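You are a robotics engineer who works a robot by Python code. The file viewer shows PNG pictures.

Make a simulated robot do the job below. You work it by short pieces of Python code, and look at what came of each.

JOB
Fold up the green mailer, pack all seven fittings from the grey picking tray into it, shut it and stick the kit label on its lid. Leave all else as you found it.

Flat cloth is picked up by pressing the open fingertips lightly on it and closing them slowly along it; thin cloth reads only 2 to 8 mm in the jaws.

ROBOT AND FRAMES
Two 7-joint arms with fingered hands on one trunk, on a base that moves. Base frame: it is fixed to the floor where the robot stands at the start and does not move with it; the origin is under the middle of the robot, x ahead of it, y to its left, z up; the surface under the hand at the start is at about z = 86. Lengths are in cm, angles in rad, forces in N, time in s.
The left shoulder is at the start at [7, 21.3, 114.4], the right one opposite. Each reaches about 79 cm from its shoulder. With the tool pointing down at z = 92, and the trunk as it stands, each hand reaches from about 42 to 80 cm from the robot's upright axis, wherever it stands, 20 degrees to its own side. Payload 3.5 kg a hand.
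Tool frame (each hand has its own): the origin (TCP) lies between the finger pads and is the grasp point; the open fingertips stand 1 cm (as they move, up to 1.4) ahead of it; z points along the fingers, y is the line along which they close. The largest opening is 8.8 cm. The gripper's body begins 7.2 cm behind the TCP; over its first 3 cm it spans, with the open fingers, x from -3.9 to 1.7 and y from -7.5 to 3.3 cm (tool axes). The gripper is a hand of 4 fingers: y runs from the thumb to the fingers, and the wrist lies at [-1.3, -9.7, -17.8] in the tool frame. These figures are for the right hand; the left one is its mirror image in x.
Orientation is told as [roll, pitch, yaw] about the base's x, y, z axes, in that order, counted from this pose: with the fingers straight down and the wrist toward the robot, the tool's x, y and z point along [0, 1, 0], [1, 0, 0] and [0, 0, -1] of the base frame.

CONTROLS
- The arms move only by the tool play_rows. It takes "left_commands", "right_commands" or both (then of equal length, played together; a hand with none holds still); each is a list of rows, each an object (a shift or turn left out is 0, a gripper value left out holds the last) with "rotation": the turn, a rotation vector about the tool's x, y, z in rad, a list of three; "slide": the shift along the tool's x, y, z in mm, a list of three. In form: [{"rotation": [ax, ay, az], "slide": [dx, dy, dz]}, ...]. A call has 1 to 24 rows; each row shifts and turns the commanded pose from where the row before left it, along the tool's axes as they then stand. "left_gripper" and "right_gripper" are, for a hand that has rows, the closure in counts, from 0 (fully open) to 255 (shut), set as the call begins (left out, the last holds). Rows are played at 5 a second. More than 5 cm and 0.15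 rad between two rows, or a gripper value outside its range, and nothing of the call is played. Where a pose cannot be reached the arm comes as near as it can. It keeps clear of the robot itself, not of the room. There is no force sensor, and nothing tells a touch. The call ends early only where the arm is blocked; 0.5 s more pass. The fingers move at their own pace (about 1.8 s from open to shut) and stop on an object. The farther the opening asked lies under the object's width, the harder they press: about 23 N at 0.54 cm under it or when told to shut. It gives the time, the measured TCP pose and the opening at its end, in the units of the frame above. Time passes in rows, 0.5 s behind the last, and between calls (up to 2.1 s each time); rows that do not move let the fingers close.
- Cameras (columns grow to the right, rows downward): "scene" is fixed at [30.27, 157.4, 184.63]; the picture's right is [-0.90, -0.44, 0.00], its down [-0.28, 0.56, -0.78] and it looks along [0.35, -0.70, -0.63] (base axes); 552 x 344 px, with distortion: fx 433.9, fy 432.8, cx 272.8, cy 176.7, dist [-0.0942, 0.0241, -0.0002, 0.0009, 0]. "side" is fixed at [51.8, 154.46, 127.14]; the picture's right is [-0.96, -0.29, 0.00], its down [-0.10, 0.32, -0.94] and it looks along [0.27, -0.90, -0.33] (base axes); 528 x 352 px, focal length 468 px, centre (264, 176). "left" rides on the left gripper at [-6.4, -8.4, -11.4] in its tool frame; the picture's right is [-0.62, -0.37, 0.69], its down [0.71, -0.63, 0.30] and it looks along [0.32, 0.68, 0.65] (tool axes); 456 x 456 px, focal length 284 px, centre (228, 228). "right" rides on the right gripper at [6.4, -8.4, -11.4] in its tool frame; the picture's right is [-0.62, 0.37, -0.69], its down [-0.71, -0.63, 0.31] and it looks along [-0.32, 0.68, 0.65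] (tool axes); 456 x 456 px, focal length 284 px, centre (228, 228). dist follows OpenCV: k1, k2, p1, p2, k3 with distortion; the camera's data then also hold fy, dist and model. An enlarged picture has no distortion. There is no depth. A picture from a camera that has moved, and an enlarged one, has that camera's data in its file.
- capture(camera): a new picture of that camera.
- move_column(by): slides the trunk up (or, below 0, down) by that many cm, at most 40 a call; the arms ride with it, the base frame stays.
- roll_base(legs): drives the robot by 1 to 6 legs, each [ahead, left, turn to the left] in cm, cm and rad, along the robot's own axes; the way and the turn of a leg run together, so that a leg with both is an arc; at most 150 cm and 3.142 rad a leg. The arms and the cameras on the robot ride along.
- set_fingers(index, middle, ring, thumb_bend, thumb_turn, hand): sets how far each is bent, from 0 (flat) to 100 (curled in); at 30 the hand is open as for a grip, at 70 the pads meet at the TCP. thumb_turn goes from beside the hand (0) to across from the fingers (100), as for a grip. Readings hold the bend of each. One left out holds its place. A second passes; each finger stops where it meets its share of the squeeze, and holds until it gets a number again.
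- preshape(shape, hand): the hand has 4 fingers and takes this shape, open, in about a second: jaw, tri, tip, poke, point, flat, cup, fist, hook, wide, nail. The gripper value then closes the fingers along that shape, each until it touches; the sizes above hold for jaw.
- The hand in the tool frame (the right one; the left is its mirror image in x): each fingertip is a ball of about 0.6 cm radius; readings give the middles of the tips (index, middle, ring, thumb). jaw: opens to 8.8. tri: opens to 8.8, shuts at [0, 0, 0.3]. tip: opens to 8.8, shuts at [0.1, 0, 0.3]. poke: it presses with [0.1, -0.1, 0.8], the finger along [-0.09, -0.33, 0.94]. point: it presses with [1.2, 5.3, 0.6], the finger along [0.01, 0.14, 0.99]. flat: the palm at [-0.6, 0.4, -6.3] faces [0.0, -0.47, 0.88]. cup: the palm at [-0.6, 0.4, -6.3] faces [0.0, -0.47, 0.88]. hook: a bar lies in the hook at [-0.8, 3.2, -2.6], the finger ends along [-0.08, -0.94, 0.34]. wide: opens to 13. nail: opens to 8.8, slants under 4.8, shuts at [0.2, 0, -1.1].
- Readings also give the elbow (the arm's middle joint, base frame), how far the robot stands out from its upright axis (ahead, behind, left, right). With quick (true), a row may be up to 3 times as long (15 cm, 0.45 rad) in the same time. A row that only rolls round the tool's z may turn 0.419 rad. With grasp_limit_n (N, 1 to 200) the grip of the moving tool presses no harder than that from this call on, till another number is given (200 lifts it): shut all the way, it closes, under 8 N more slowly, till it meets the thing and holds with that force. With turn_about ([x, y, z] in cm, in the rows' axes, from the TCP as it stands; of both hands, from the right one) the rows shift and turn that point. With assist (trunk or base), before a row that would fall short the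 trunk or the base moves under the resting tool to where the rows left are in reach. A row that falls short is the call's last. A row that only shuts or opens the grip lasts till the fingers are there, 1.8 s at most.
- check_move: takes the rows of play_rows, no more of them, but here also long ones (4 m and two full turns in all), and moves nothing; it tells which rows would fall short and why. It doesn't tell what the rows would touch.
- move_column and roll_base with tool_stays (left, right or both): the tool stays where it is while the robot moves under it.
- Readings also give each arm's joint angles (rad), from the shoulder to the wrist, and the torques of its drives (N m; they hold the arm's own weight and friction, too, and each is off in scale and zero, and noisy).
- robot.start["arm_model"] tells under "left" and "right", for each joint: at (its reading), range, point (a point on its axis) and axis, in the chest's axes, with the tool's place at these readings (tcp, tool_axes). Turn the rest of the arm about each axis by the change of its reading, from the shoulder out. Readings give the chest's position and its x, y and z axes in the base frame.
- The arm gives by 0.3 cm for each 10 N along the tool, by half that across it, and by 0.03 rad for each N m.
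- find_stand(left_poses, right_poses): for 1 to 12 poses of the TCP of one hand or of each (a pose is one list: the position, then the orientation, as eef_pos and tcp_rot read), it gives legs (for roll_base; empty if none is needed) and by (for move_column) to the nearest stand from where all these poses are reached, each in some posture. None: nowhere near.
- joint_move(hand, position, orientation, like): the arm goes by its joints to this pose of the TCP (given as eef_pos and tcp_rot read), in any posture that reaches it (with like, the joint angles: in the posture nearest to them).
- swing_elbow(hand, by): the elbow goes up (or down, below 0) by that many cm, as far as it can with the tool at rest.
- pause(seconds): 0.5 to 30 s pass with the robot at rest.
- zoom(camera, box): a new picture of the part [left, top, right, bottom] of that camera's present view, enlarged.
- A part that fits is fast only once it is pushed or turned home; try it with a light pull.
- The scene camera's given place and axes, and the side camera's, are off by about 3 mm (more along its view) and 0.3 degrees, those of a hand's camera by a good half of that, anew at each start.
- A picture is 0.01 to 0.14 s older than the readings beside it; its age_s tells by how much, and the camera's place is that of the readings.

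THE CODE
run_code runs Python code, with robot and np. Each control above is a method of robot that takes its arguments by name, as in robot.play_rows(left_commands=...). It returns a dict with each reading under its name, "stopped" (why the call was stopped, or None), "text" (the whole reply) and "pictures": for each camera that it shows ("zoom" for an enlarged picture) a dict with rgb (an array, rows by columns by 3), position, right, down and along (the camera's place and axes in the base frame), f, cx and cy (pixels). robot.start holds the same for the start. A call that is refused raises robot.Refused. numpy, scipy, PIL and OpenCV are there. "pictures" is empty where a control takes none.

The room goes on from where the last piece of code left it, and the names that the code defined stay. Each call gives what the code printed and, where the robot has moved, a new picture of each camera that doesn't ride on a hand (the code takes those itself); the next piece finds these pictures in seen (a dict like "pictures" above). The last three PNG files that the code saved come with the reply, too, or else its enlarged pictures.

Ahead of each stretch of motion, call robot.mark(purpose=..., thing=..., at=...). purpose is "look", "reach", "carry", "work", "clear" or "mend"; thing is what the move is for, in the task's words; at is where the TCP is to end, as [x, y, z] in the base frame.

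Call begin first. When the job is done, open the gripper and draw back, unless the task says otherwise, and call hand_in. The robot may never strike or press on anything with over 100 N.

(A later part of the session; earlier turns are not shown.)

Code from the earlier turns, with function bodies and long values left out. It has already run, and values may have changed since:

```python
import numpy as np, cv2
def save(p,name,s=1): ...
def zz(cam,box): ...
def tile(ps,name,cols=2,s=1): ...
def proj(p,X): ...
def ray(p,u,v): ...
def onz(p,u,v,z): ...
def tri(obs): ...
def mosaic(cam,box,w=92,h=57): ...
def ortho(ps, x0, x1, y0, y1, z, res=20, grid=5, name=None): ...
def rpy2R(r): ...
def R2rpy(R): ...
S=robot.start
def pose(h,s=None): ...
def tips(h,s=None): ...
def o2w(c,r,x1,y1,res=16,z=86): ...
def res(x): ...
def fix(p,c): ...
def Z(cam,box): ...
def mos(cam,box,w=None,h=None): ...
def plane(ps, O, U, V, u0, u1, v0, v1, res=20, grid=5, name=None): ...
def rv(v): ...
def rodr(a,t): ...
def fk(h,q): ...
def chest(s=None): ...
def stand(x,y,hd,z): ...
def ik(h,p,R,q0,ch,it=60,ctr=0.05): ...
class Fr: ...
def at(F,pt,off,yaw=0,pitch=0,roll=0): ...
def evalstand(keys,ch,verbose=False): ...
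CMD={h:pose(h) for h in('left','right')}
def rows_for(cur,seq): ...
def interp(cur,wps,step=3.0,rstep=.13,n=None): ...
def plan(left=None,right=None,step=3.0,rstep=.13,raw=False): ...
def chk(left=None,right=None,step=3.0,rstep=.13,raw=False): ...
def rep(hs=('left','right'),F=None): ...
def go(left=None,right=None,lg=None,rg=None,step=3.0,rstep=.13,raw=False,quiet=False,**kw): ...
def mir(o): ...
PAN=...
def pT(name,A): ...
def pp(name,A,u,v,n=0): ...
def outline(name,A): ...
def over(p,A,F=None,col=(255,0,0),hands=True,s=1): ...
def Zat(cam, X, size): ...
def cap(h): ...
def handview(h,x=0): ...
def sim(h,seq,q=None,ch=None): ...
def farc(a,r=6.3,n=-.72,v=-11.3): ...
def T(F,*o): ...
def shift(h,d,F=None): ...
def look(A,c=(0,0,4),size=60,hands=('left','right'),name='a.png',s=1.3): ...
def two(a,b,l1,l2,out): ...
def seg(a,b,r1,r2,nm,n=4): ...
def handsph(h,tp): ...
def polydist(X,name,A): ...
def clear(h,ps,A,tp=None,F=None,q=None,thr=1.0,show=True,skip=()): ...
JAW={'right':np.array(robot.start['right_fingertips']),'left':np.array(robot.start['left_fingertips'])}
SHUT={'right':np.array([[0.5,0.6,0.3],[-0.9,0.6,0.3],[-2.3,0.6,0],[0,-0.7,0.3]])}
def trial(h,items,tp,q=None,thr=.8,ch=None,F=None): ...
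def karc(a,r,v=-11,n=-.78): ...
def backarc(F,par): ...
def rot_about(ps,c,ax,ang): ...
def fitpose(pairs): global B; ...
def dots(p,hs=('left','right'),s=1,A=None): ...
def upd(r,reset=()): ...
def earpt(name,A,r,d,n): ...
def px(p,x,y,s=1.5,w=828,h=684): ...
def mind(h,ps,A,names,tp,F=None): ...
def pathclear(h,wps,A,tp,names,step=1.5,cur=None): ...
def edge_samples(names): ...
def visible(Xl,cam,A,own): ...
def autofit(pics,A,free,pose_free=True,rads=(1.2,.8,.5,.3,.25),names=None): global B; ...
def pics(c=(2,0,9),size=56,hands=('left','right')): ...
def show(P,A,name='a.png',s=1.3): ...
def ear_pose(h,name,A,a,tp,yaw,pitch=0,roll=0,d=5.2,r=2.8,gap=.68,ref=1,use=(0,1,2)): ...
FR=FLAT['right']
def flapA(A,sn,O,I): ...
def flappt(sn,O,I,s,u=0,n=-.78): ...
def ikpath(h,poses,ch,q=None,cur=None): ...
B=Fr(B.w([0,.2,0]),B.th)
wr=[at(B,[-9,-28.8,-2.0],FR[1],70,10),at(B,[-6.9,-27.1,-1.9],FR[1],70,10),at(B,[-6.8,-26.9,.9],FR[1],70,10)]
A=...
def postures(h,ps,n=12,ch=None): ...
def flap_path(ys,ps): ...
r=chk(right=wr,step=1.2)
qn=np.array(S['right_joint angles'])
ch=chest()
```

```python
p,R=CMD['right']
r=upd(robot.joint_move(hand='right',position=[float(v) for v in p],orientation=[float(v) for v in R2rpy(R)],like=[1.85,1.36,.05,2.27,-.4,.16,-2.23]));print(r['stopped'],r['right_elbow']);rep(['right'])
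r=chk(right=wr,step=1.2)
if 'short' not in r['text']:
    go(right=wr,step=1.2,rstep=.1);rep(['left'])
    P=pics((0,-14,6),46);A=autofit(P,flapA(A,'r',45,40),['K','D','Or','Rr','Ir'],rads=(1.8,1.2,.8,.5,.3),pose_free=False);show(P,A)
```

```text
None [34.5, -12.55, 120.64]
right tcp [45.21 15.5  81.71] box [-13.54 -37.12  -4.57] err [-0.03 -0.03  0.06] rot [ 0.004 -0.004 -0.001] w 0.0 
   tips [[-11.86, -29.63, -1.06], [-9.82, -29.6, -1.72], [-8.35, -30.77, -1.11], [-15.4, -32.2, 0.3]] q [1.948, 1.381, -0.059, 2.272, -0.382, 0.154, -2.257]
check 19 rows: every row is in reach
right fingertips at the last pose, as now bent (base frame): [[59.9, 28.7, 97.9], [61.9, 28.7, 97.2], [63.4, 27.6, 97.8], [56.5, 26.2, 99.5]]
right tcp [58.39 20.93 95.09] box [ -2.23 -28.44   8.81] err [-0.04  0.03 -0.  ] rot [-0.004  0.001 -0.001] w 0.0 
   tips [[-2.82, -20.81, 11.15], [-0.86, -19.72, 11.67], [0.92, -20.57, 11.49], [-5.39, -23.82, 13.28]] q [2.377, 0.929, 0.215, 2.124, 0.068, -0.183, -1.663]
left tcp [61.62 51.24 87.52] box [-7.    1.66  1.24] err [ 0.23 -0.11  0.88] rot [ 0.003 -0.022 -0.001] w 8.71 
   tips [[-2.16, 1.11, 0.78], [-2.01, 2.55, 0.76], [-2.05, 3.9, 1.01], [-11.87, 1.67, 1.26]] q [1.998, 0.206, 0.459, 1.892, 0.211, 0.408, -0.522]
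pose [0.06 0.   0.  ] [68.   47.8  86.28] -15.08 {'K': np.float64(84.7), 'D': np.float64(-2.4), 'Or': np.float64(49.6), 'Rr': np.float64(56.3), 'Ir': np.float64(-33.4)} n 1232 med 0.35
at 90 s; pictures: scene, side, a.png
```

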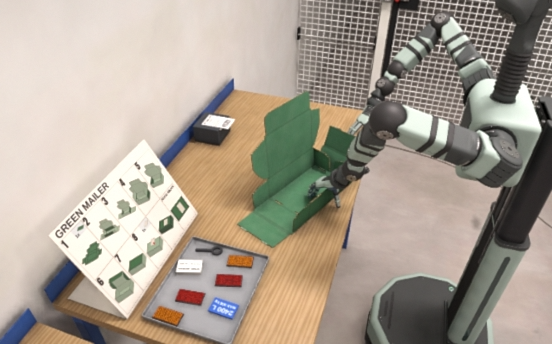

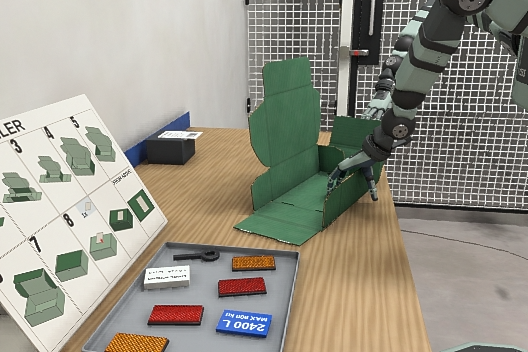

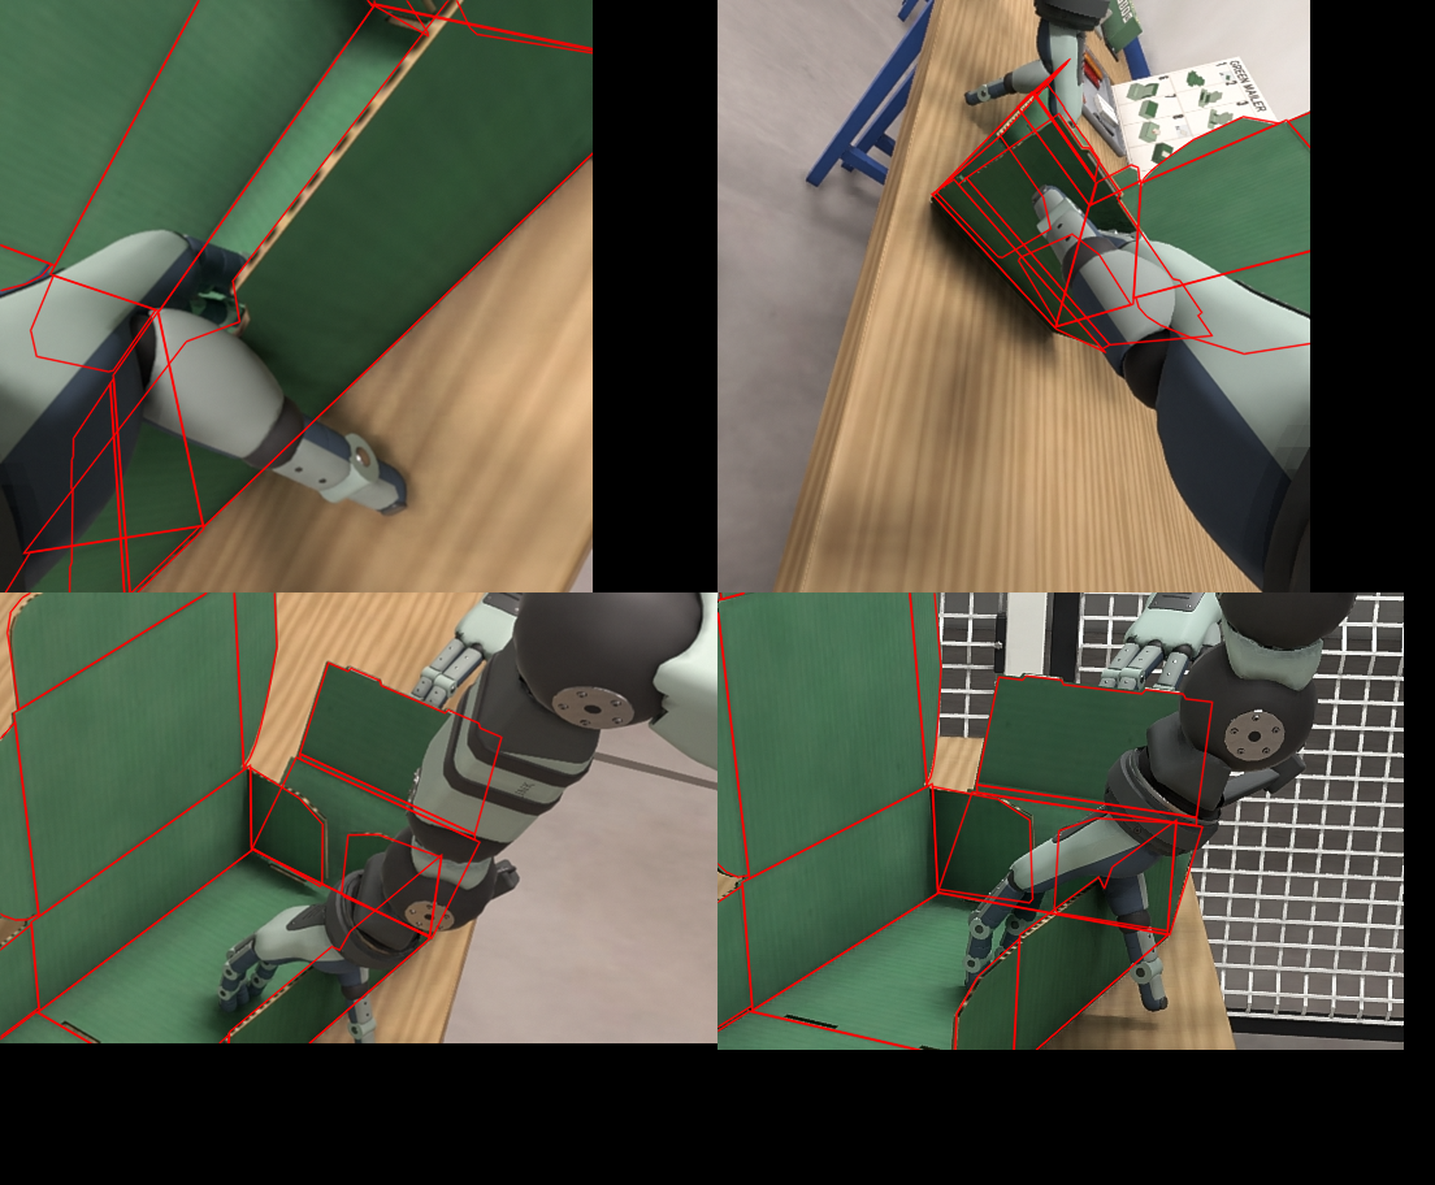

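```python
_pT=pT
def pT(name,A):
    par,pt,ax,o=PAN[name]
    if par is None: return np.eye(3),np.zeros(3)
    a=A['X'+name[1]]/2 if name[0] in'RI' and 'X'+name[1] in A else A.get(name,0)
    R,t=pT(par,A);Ri=rodr([ax[0],ax[1],0],np.radians(a));c=np.array([pt[0],pt[1],0])
    return R@Ri,t+R@(c-Ri@c)
def flapA(A,sn,O,I): return {**A,'O'+sn:O,'X'+sn:I}
A=flapA(A,'r',50,23)
it=[('%d/%d'%(O,I),at(B,flappt('r',O,I,s,u),FR[1],y,p),flapA(A,'r',O,I)) for O,I,s,u,y,p in[(60,40,5.4,-.4,89,3),(72,55,5.3,0,90,1),(82,72,5.1,0,90,-2),(89,88,5.0,0,90,-5),(90,103,4.9,0,90,-9)]]
trial('right',it,FR)
for i in it[2:]: clear('left',pose('left'),i[2],thr=3,skip=['base','F'])
r=chk(right=[i[1] for i in it],step=1.2)
if 'short' not in r['text']:
    go(right=[i[1] for i in it],step=1.2,rstep=.1);rep(['left']);print(S['right_joint torques'])
    P=pics((0,-10,6),40);A=autofit(P,flapA(A,'r',85,100),['F','K','D','Or','Xr'],rads=(1.8,1.2,.8,.5,.3));show(P,A)
```

```text
60/40 ik 0.0/0.44 ['Ir:midT 0.0']
72/55 ik 0.0/0.53 ['Ir:midT 0.0']
82/72 ik 0.0/0.60 ['Ir:midT 0.0']
89/88 ik 0.0/0.66 ['Ir:midT 0.0']
90/103 ik 0.0/0.70 ['Ir:ringT -0.1']
    table:midT 0.4
    table:midT 0.4
    table:midT 0.4
check 12 rows: every row is in reach
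right fingertips at the last pose, as now bent (base frame): [[63.9, 40.2, 94.5], [66.1, 40.9, 94.7], [67.6, 39.7, 94.7], [60.9, 38.3, 97.2]]
right tcp [62.71 32.42 94.37] box [ -1.11 -16.23   8.09] err [-0.17  0.09  0.33] rot [ 0.01   0.002 -0.001] w 0.0 
   tips [[-2.13, -8.14, 8.69], [-0.06, -7.07, 8.46], [1.62, -7.79, 8.87], [-4.51, -10.88, 11.43]] q [2.154, 0.393, 0.525, 1.84, 0.183, -0.216, -1.274]
left tcp [61.59 51.29 87.5 ] box [-7.1   1.7   1.22] err [ 0.18 -0.07  0.86] rot [ 0.001 -0.022 -0.001] w 8.71 
   tips [[-2.26, 1.15, 0.76], [-2.12, 2.59, 0.74], [-2.15, 3.94, 0.98], [-11.97, 1.71, 1.24]] q [2.0, 0.206, 0.459, 1.895, 0.213, 0.41, -0.522]
[11.87, -0.98, 3.43, -1.15, -0.57, 0.02, 0.15]
pose [-0.   -0.38  0.17] [67.9  47.43 86.28] -14.91 {'F': np.float64(90.4), 'K': np.float64(84.1), 'D': np.float64(-2.2), 'Or': np.float64(93.8), 'Xr': np.float64(89.1)} n 1169 med 0.39
at 93 s; pictures: scene, side, a.png
```

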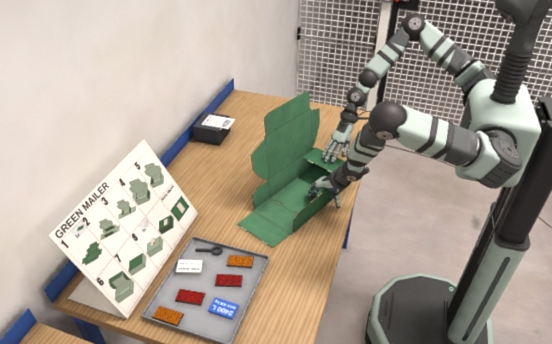

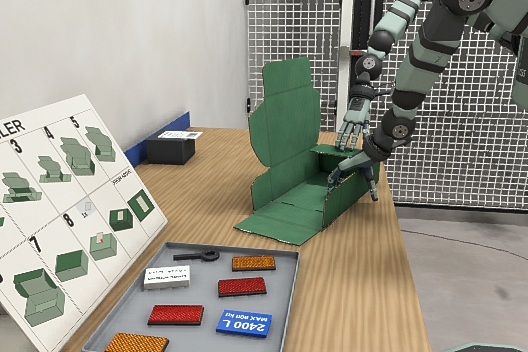

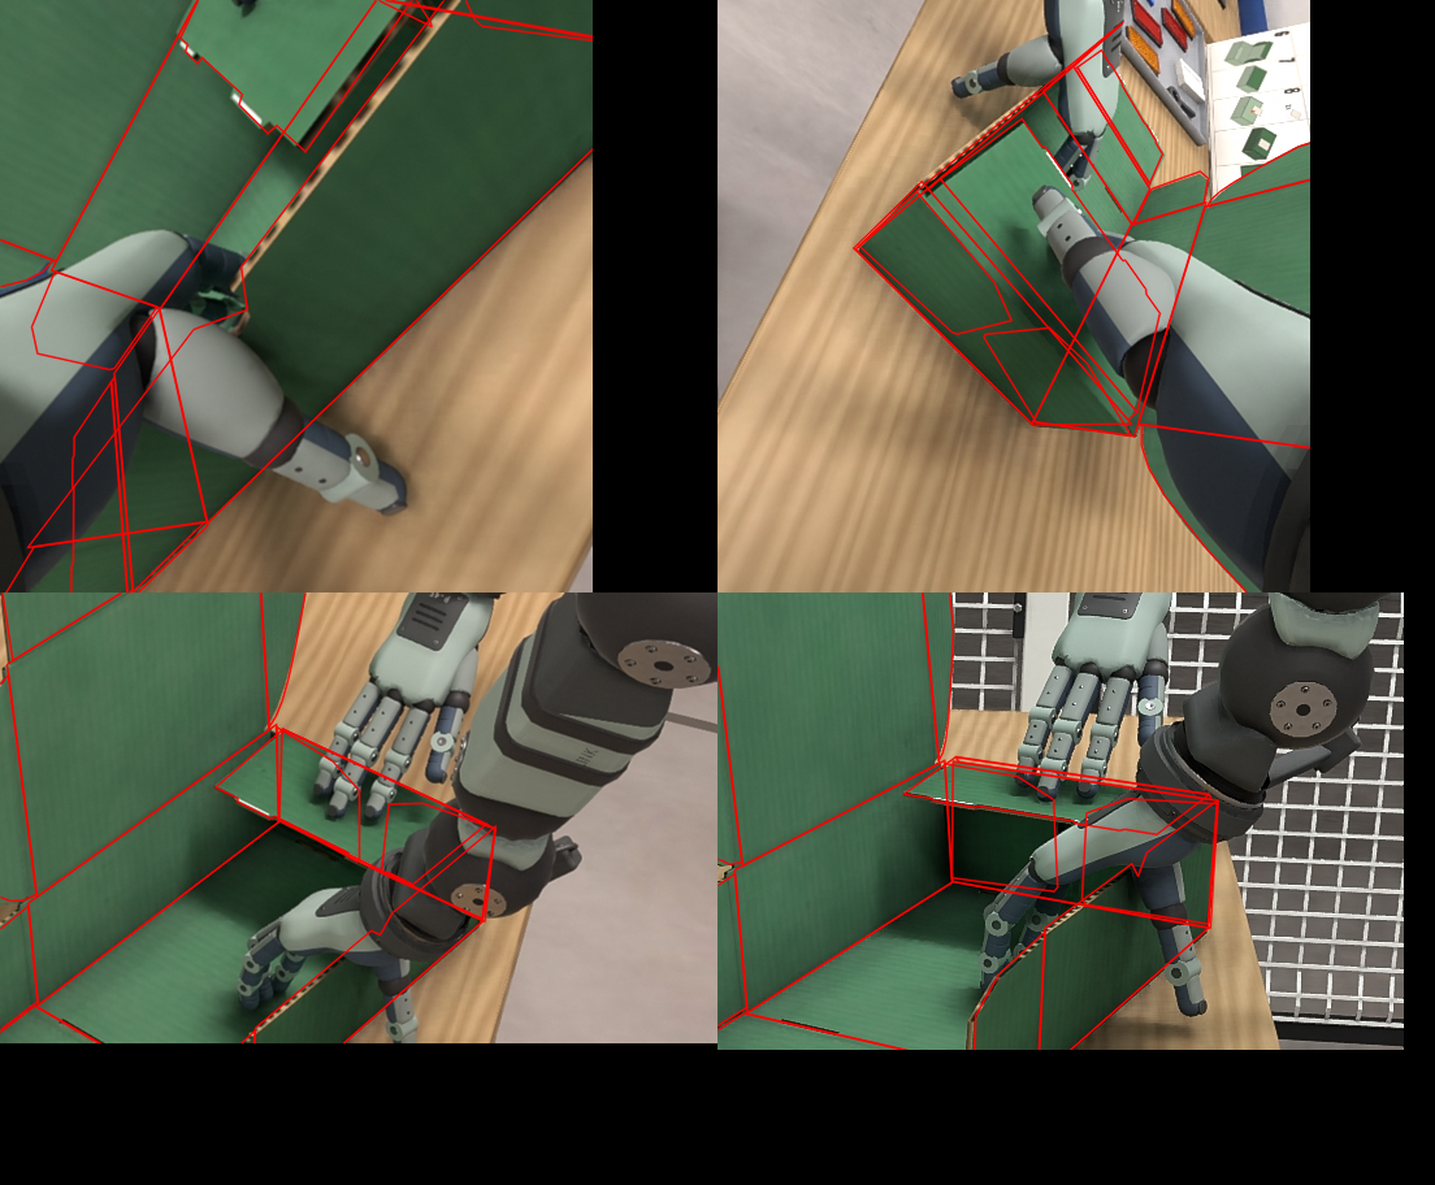

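```python
B=Fr(B.w([0,.25,0]),B.th)
wr=[at(B,flappt('r',O,I,s,0),FR[1],90,p) for O,I,s,p in[(86,84,5.0,-4),(75,68,5.2,2),(63,55,5.3,8),(54,47,5.3,12)]]
r=chk(right=wr,step=2)
if 'short' not in r['text']:
    go(right=wr,step=2)
    r=upd(robot.preshape(shape='jaw',hand='right'));rep()
    P=pics((0,-12,6),42);A=autofit(P,flapA(A,'r',62,58),['F','K','D','Or','Xr','Ker'],rads=(1.8,1.2,.8,.5,.3));show(P,A)
```

```text
check 6 rows: every row is in reach
right fingertips at the last pose, as now bent (base frame): [[61.4, 30.5, 98.6], [63.6, 31.0, 98.8], [65.0, 29.8, 98.9], [58.1, 27.7, 100.2]]
right tcp [60.41 22.96 95.45] box [ -0.94 -25.82   9.17] err [-0.   -0.18  0.21] rot [-0.001 -0.002 -0.002] w 0.0 
   tips [[-1.9, -18.51, 12.48], [-0.09, -17.39, 12.7], [1.79, -18.19, 12.84], [-4.35, -21.96, 14.15]] q [2.271, 0.939, 0.279, 2.028, -0.054, -0.274, -1.71]
left tcp [61.63 51.23 87.5 ] box [-7.04  1.81  1.22] err [ 0.24 -0.12  0.86] rot [ 0.003 -0.022 -0.001] w 8.7 
   tips [[-2.2, 1.25, 0.76], [-2.05, 2.69, 0.74], [-2.08, 4.04, 0.99], [-11.91, 1.83, 1.24]] q [2.002, 0.206, 0.459, 1.895, 0.213, 0.408, -0.52]
right tcp [60.44 22.98 95.43] box [ -0.92 -25.8    9.15] err [ 0.02 -0.16  0.19] rot [-0.002  0.    -0.001] w 8.41 
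   tips [[-1.52, -20.81, 9.94], [0.01, -20.34, 10.01], [1.44, -20.14, 10.57], [-1.84, -29.9, 8.03]] q [2.271, 0.937, 0.281, 2.028, -0.052, -0.274, -1.709]
pose [ 0.    0.56 -0.23] [68.11 48.21 86.28] -15.15 {'F': np.float64(89.9), 'K': np.float64(84.7), 'D': np.float64(-2.4), 'Or': np.float64(54.2), 'Xr': np.float64(52.5), 'Ker': np.float64(91.7)} n 1138 med 0.4
at 95 s; pictures: scene, side, a.png
```

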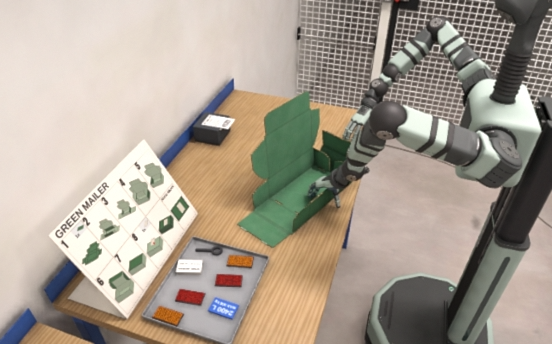

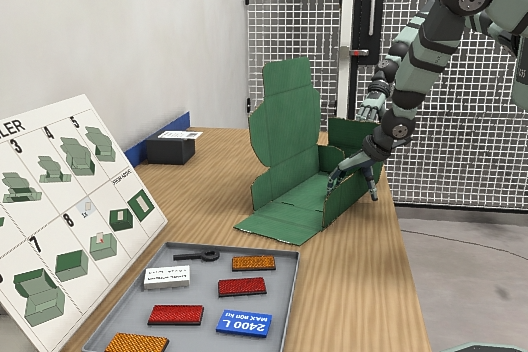

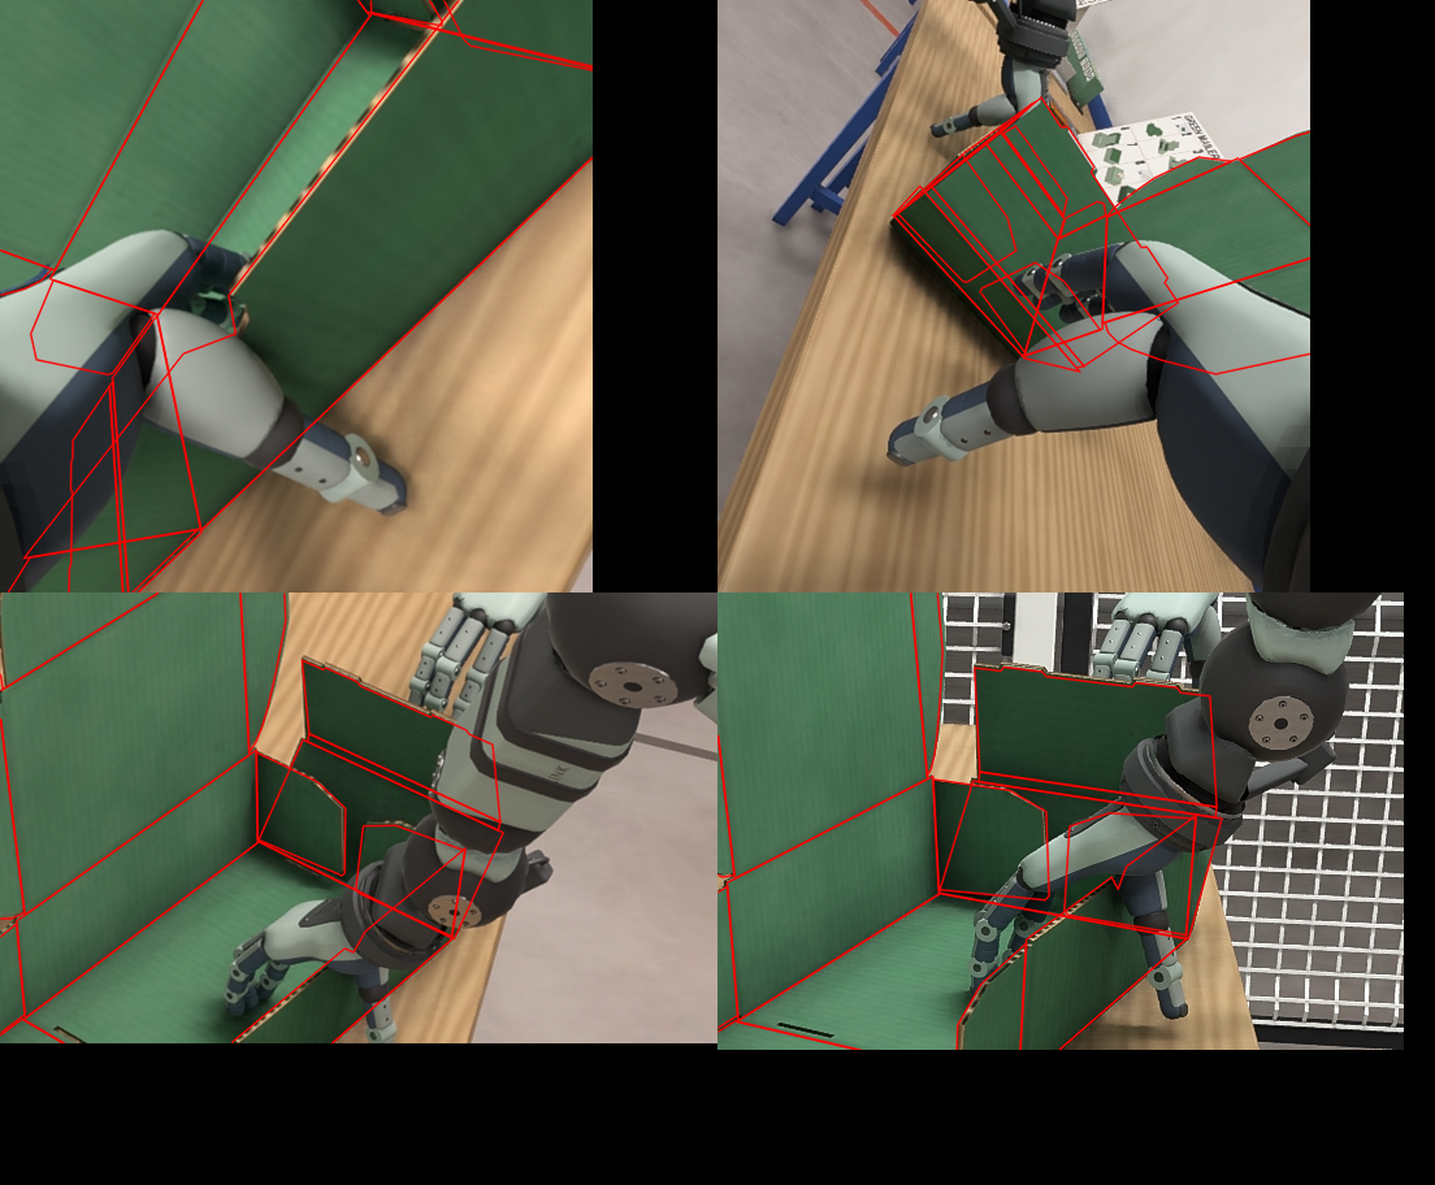

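```python
B=Fr(B.w([0,-.3,0]),B.th)
def jaw(h,g): return JAW[h]+(SHUT[h]-JAW[h])*g/255
def roll_plan(h,sn,par,yaw,A,u=0):
    out=[]
    for O,I,s,n,p,g in par:
        tp=jaw(h,g);ps=at(B,flappt(sn,O,I,s,u,n),tp[1],yaw,p);out.append((ps,g,flapA(A,sn,O,I)))
        print(O,I,g,'tip',B.l(ps[0]+ps[1]@tp[1]).round(1),'thumb',B.l(ps[0]+ps[1]@tp[3]).round(1),clear(h,ps,flapA(A,sn,O,I),tp,show=False,thr=.7))
    return out
RP=roll_plan('right','r',[(54,52,5.2,-1.8,30,0),(56,53,5.2,-.78,32,0),(65,58,5.2,-.78,32,0),(74,66,5.2,-.78,30,0),(83,77,5.1,-.78,28,0),(90,90,5.0,-.78,25,0),
(90,98,4.9,-.78,22,40),(90,108,4.8,-.78,18,80),(90,126,4.8,-.78,10,113),(90,143,4.8,-.78,3,147),(90,162,4.8,-.78,0,188),(90,180,4.8,-.78,0,232)],90,A)
chk(right=[r_[0] for r_ in RP],step=2);
```

```text
54 52 0 tip [ -0.  -17.8  12.5] thumb [ -0.8 -26.6   7.7] []
56 53 0 tip [ -0.  -16.3  12.4] thumb [ -0.8 -25.    7.2] ['Ir:midT 0.0']
65 58 0 tip [  0.  -13.9  12.6] thumb [ -0.8 -22.5   7.5] ['Ir:midT 0.0']
74 66 0 tip [  0.  -11.3  12.2] thumb [ -0.8 -20.1   7.3] ['Ir:midT 0.0']
83 77 0 tip [-0.  -8.8 10.9] thumb [ -0.8 -17.9   6.4] ['Ir:midT 0.0']
90 90 0 tip [ 0.  -7.3  9.1] thumb [ -0.8 -16.5   5.1] ['Ir:idxT -0.0']
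90 98 40 tip [ 0.  -7.3  8.4] thumb [ -0.8 -15.4   5.4] ['Ir:idxT -0.0']
90 108 80 tip [ 0.  -7.4  7.5] thumb [ -0.9 -14.4   5.4] ['Ir:idxT -0.0']
90 126 113 tip [ 0.  -7.8  6. ] thumb [ -0.9 -13.9   5.1] ['Or:thT 0.4', 'Ir:idxT -0.0']
90 143 147 tip [-0.  -8.6  4.7] thumb [ -0.9 -13.6   4.6] ['Fer:thT 0.6', 'Or:thT 0.1', 'Ir:idxT -0.0']
90 162 188 tip [ 0.  -9.9  3.7] thumb [ -0.9 -13.5   3.7] ['Fer:thT 0.4', 'Or:thT -0.1', 'Ir:idxT -0.0']
90 180 232 tip [ -0.  -11.3   3.1] thumb [ -0.9 -13.4   3.1] ['Ker:ringT 0.4', 'Fer:idxT 0.3', 'Or:thT -0.1', 'Ir:idxT 0.0']
check 12 rows: every row is in reach
right fingertips at the last pose, as now bent (base frame): [[64.7, 41.3, 89.5], [66.2, 41.3, 89.4], [67.8, 41.2, 90.0], [61.9, 32.3, 89.4]]
at 95 s; pictures: scene, side
```

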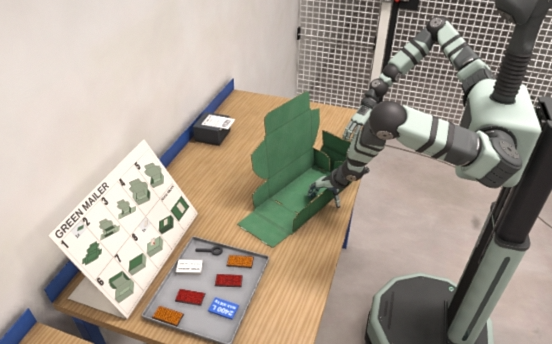

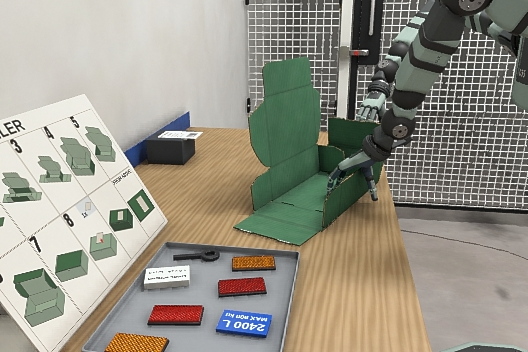

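```python
robot.mark(purpose='work',thing='green mailer right side wall',at=[float(v) for v in RP[-1][0][0]])
go(right=[r_[0] for r_ in RP[:6]],step=1.5,rstep=.1,quiet=True)
go(right=interp(CMD['right'],[r_[0] for r_ in RP[6:8]],n=3),raw=True,rg=80);rep(['left'])
P=pics((0,-10,6),36);A=autofit(P,flapA(A,'r',90,105),['F','K','D','Or','Xr'],pose_free=False);tile([dots(p,('right',),A=A) for p in P],'a.png',2,1.3)
```

```text
right tcp [64.25 37.63 93.07] box [ -0.96 -10.92   6.79] err [-0.06  0.05  0.1 ] rot [ 0.006 -0.001 -0.002] w 6.64 
   tips [[-1.46, -7.82, 7.35], [0.09, -7.63, 7.57], [1.36, -7.5, 7.96], [-0.93, -13.49, 5.4]] q [1.874, 0.583, 0.607, 1.805, -0.215, -0.059, -1.515]
left tcp [61.61 51.28 87.51] box [-7.08  1.57  1.23] err [ 0.21 -0.07  0.87] rot [ 0.003 -0.022 -0.001] w 8.71 
   tips [[-2.24, 1.03, 0.77], [-2.09, 2.47, 0.75], [-2.13, 3.81, 1.0], [-11.95, 1.57, 1.25]] q [1.995, 0.206, 0.457, 1.892, 0.209, 0.41, -0.524]
pose [ 0. -0.  0.] [68.03 47.92 86.28] -15.15 {'F': np.float64(90.1), 'K': np.float64(87.7), 'D': np.float64(-2.8), 'Or': np.float64(91.7), 'Xr': np.float64(109.7)} n 973 med 0.36
at 99 s; pictures: scene, side, a.png
```

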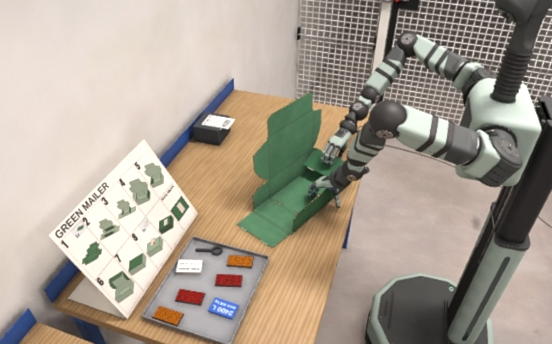

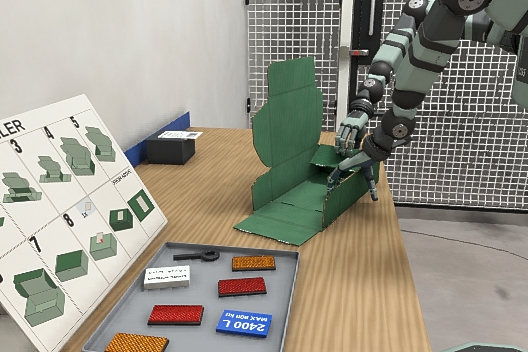

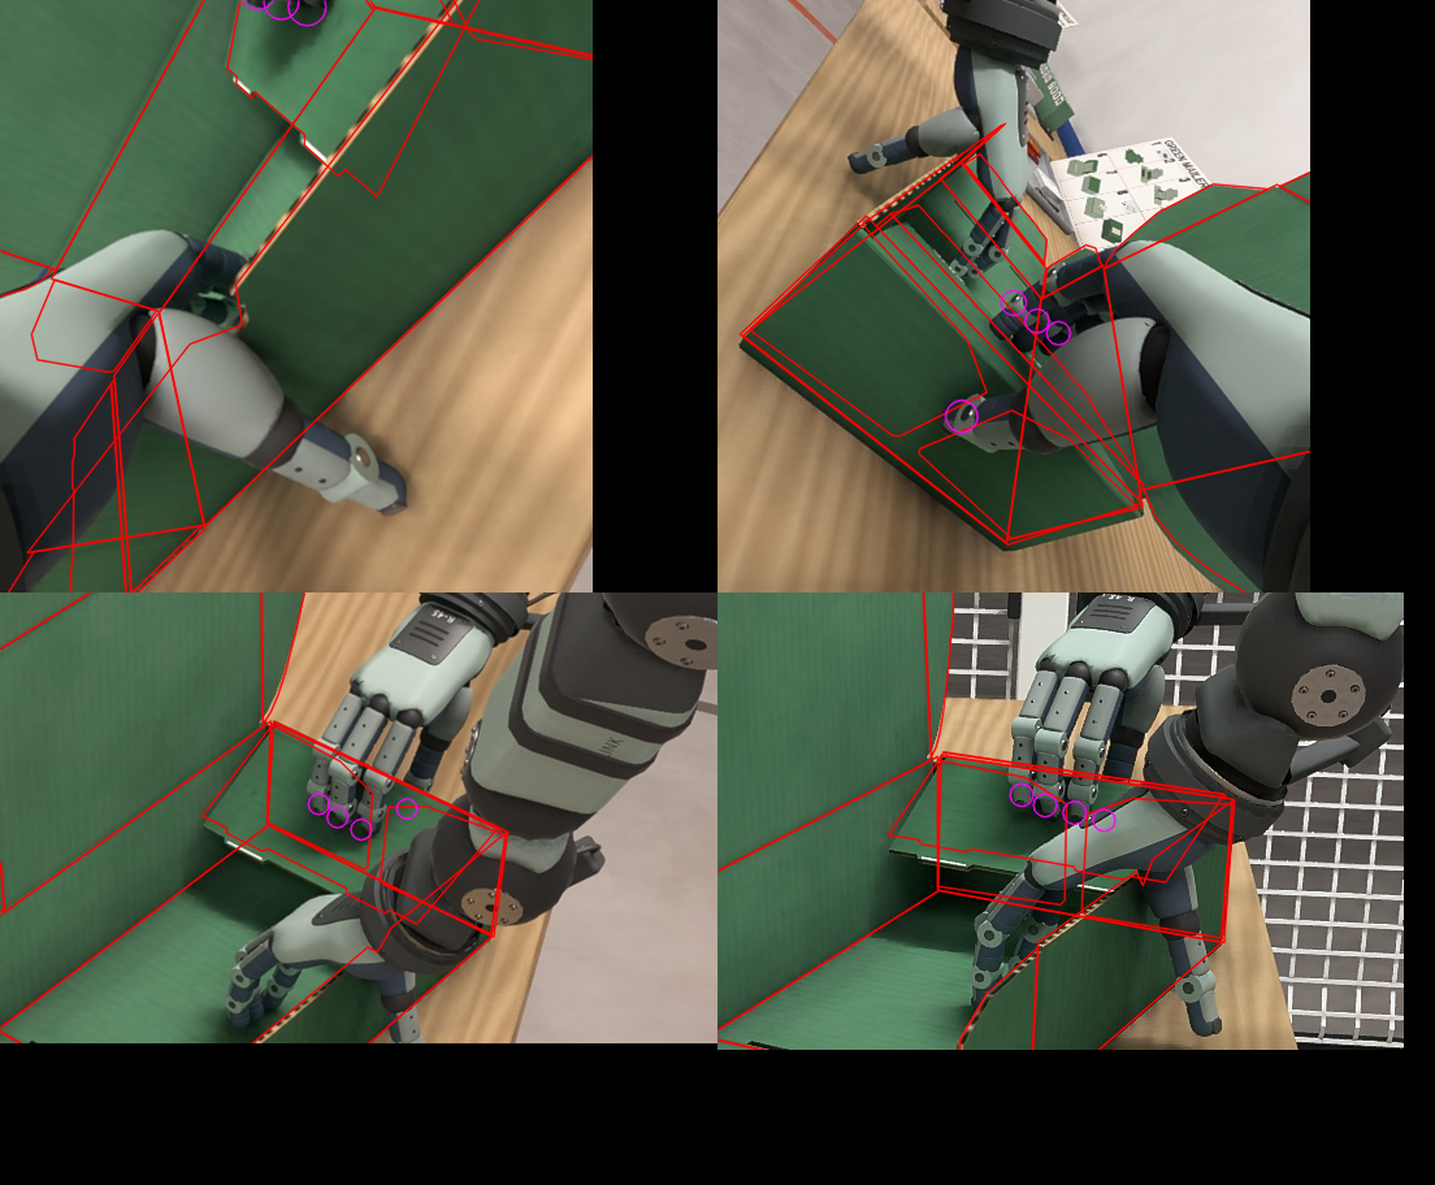

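```python
go(right=interp(CMD['right'],[r_[0] for r_ in RP[8:10]],n=4),raw=True,rg=147);rep(['left']);print(S['right_bend'])
P=pics((0,-10,5),32);A=autofit(P,flapA(A,'r',90,148),['F','K','D','Or','Xr'],pose_free=False,rads=(1.5,1,.6,.3));tile([dots(p,('right',),A=A) for p in P],'a.png',2,1.3)
```

```text
right tcp [64.3  37.67 91.47] box [ -0.92 -10.87   5.19] err [-0.02  0.24  0.28] rot [0.002 0.001 0.002] w 3.44 
   tips [[-1.32, -8.27, 5.0], [0.05, -8.28, 5.12], [1.4, -7.87, 5.43], [-1.0, -13.31, 4.66]] q [1.953, 0.403, 0.597, 1.737, 0.017, -0.106, -1.346]
left tcp [61.63 51.38 87.48] box [-7.08  1.67  1.2 ] err [0.2  0.03 0.84] rot [ 0.004 -0.023  0.004] w 8.71 
   tips [[-2.24, 1.15, 0.75], [-2.11, 2.59, 0.73], [-2.15, 3.94, 0.98], [-11.96, 1.65, 1.21]] q [1.995, 0.204, 0.457, 1.89, 0.211, 0.412, -0.522]
[53.0, 52.0, 48.0, 59.0, 100.0]
pose [ 0. -0.  0.] [68.03 47.92 86.28] -15.15 {'F': np.float64(89.9), 'K': np.float64(88.2), 'D': np.float64(-2.1), 'Or': np.float64(92.6), 'Xr': np.float64(134.8)} n 905 med 0.54
at 101 s; pictures: scene, side, a.png
```

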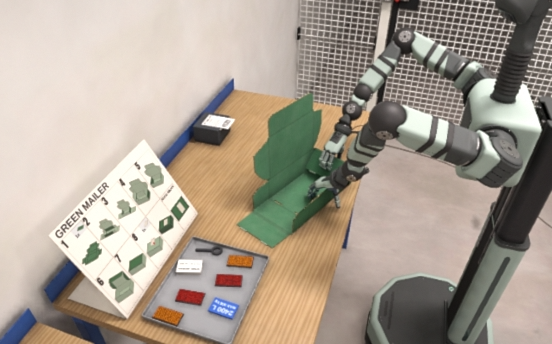

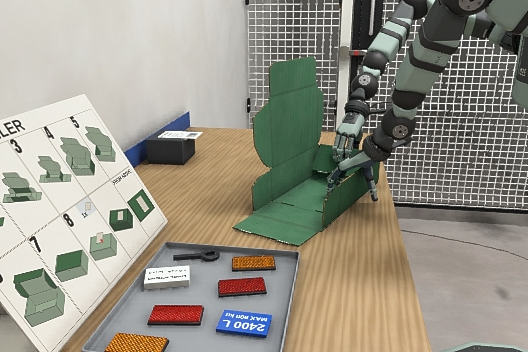

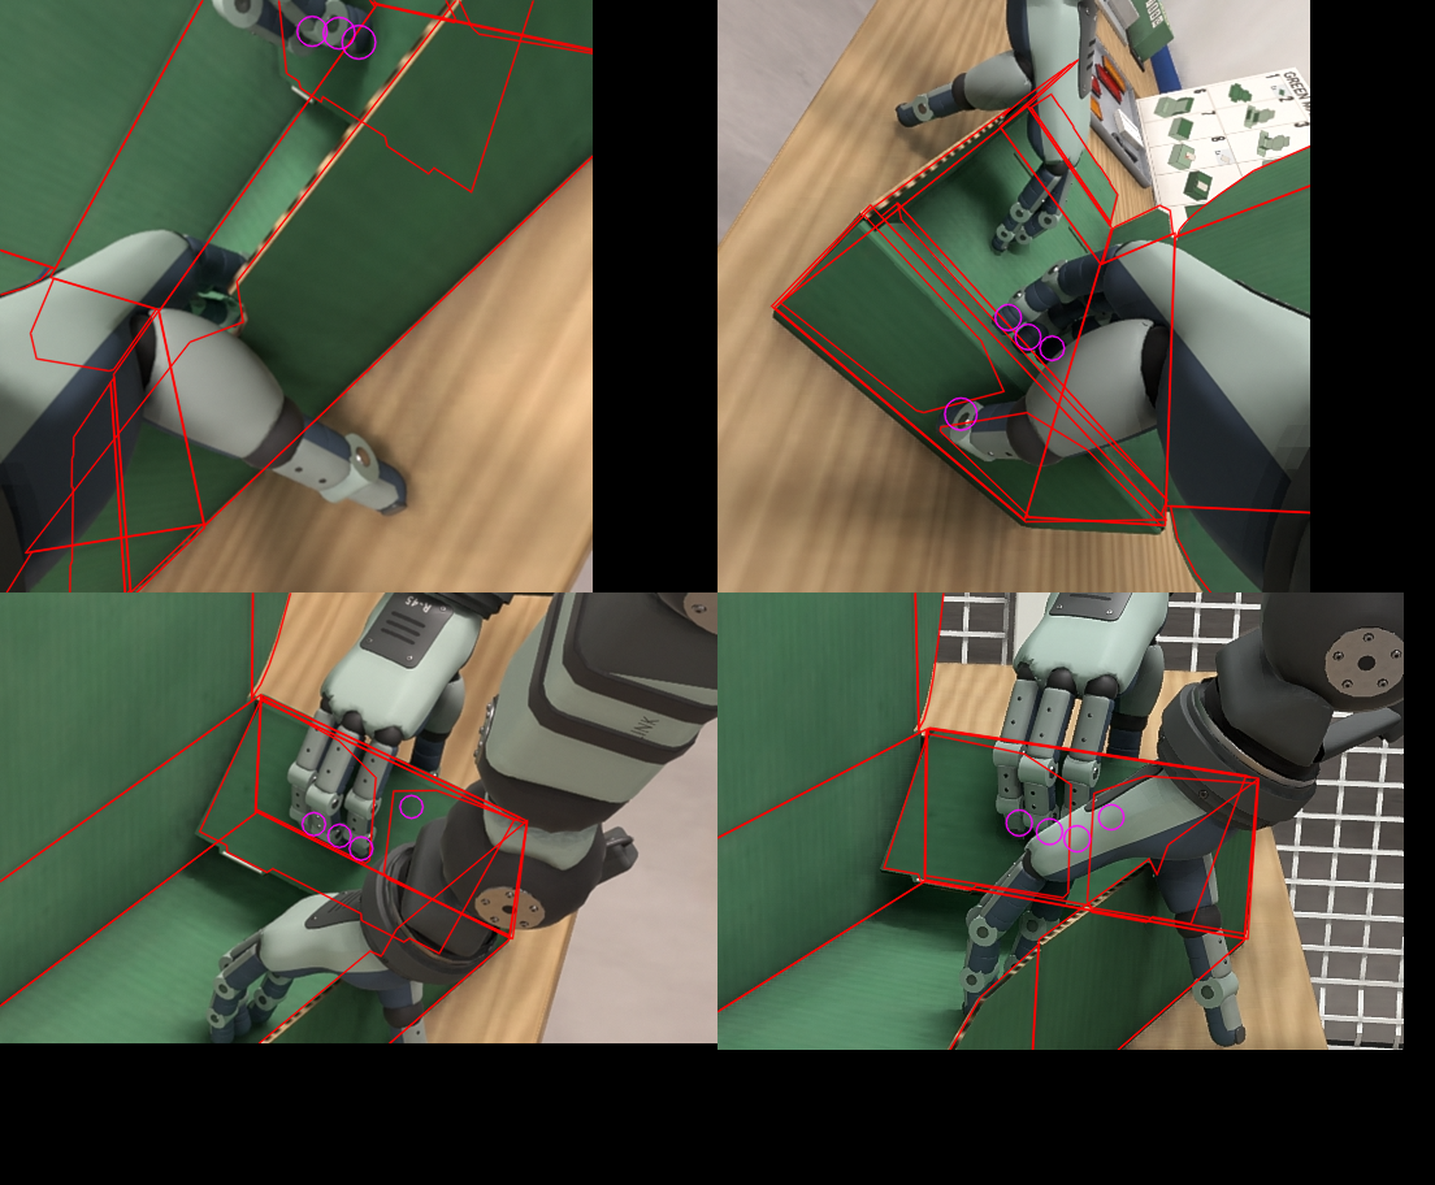

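```python
Q=interp(CMD['right'],[r_[0] for r_ in RP[10:12]],n=4)
go(right=Q+[Q[-1]]*3,raw=True,rg=255);rep(['left']);print(S['right_bend'])
P=pics((0,-10,4),28);A=autofit(P,flapA(A,'r',90,178),['F','K','D','Or','Xr'],pose_free=False,rads=(1.2,.8,.5,.3));tile([dots(p,('right',),A=None) for p in P],'a.png',2,1.3)
```

```text
right tcp [64.11 36.6  90.11] box [ -0.83 -11.95   3.83] err [0.07 0.37 0.43] rot [ 0.006 -0.005  0.002] w 2.32 
   tips [[-1.36, -9.99, 3.49], [0.11, -9.85, 3.58], [1.46, -9.94, 3.89], [-0.9, -13.02, 3.6]] q [1.944, 0.386, 0.572, 1.735, 0.037, -0.099, -1.347]
left tcp [61.66 51.4  87.47] box [-7.06  1.7   1.19] err [0.22 0.06 0.83] rot [ 0.004 -0.023  0.006] w 8.7 
   tips [[-2.22, 1.19, 0.74], [-2.08, 2.63, 0.72], [-2.13, 3.98, 0.97], [-11.93, 1.67, 1.2]] q [1.995, 0.204, 0.457, 1.892, 0.213, 0.412, -0.52]
[57.0, 56.0, 57.0, 63.0, 100.0]
pose [ 0.   -0.28  0.  ] [67.96 47.65 86.28] -15.15 {'F': np.float64(90.3), 'K': np.float64(87.8), 'D': np.float64(-0.7), 'Or': np.float64(89.8), 'Xr': np.float64(168.5)} n 868 med 0.59
at 102 s; pictures: scene, side, a.png
```

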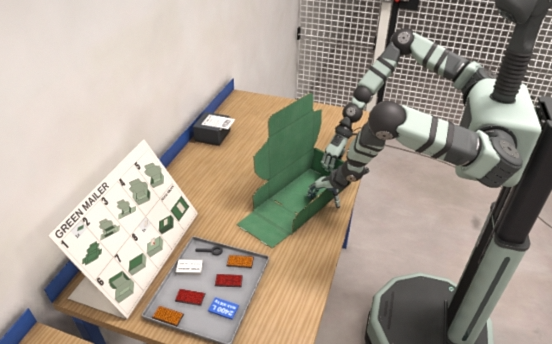

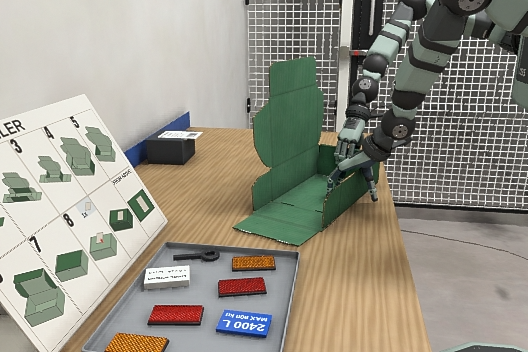

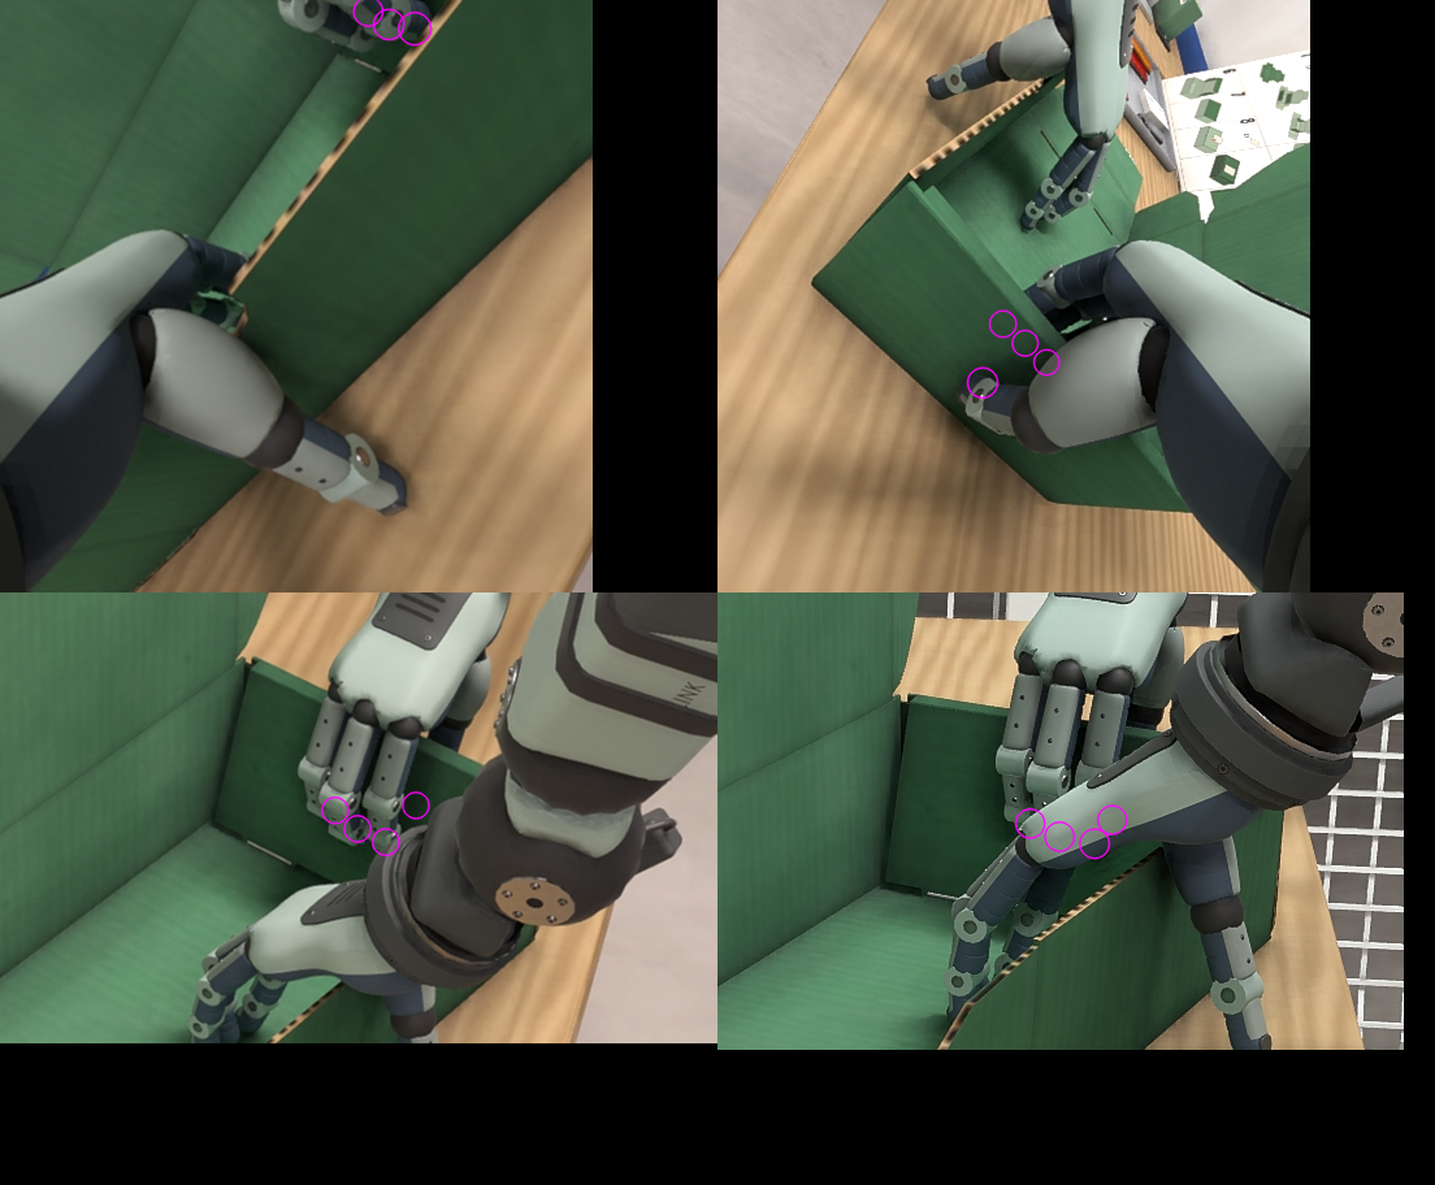

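```python
r=upd(robot.pause(seconds=.5));rep();print(S['right_bend'])
p1=Zat('side',B.w([4.5,-11,2]),14);p2=Zat('scene',B.w([4.5,-11,2]),17)
tile([p1,p2,Z('left',[220,0,340,120]),Z('right',[60,110,260,310])],'a.png',2,1.5)
```

```text
left tcp [61.65 51.39 87.47] box [-7.07  1.97  1.19] err [0.22 0.04 0.83] rot [ 0.004 -0.023  0.006] w 8.7 
   tips [[-2.23, 1.46, 0.74], [-2.09, 2.9, 0.72], [-2.14, 4.25, 0.97], [-11.94, 1.93, 1.2]] q [1.995, 0.204, 0.457, 1.89, 0.213, 0.412, -0.52]
right tcp [64.01 36.52 89.93] box [ -0.9  -11.77   3.65] err [-0.    0.27  0.25] rot [ 0.006 -0.003  0.003] w 2.32 
   tips [[-1.42, -9.81, 3.28], [-0.05, -9.79, 3.47], [1.39, -9.9, 3.71], [-1.02, -12.81, 3.4]] q [1.943, 0.387, 0.571, 1.733, 0.037, -0.101, -1.349]
[58.0, 58.0, 59.0, 62.0, 100.0]
at 103 s; pictures: scene, side, a.png
```

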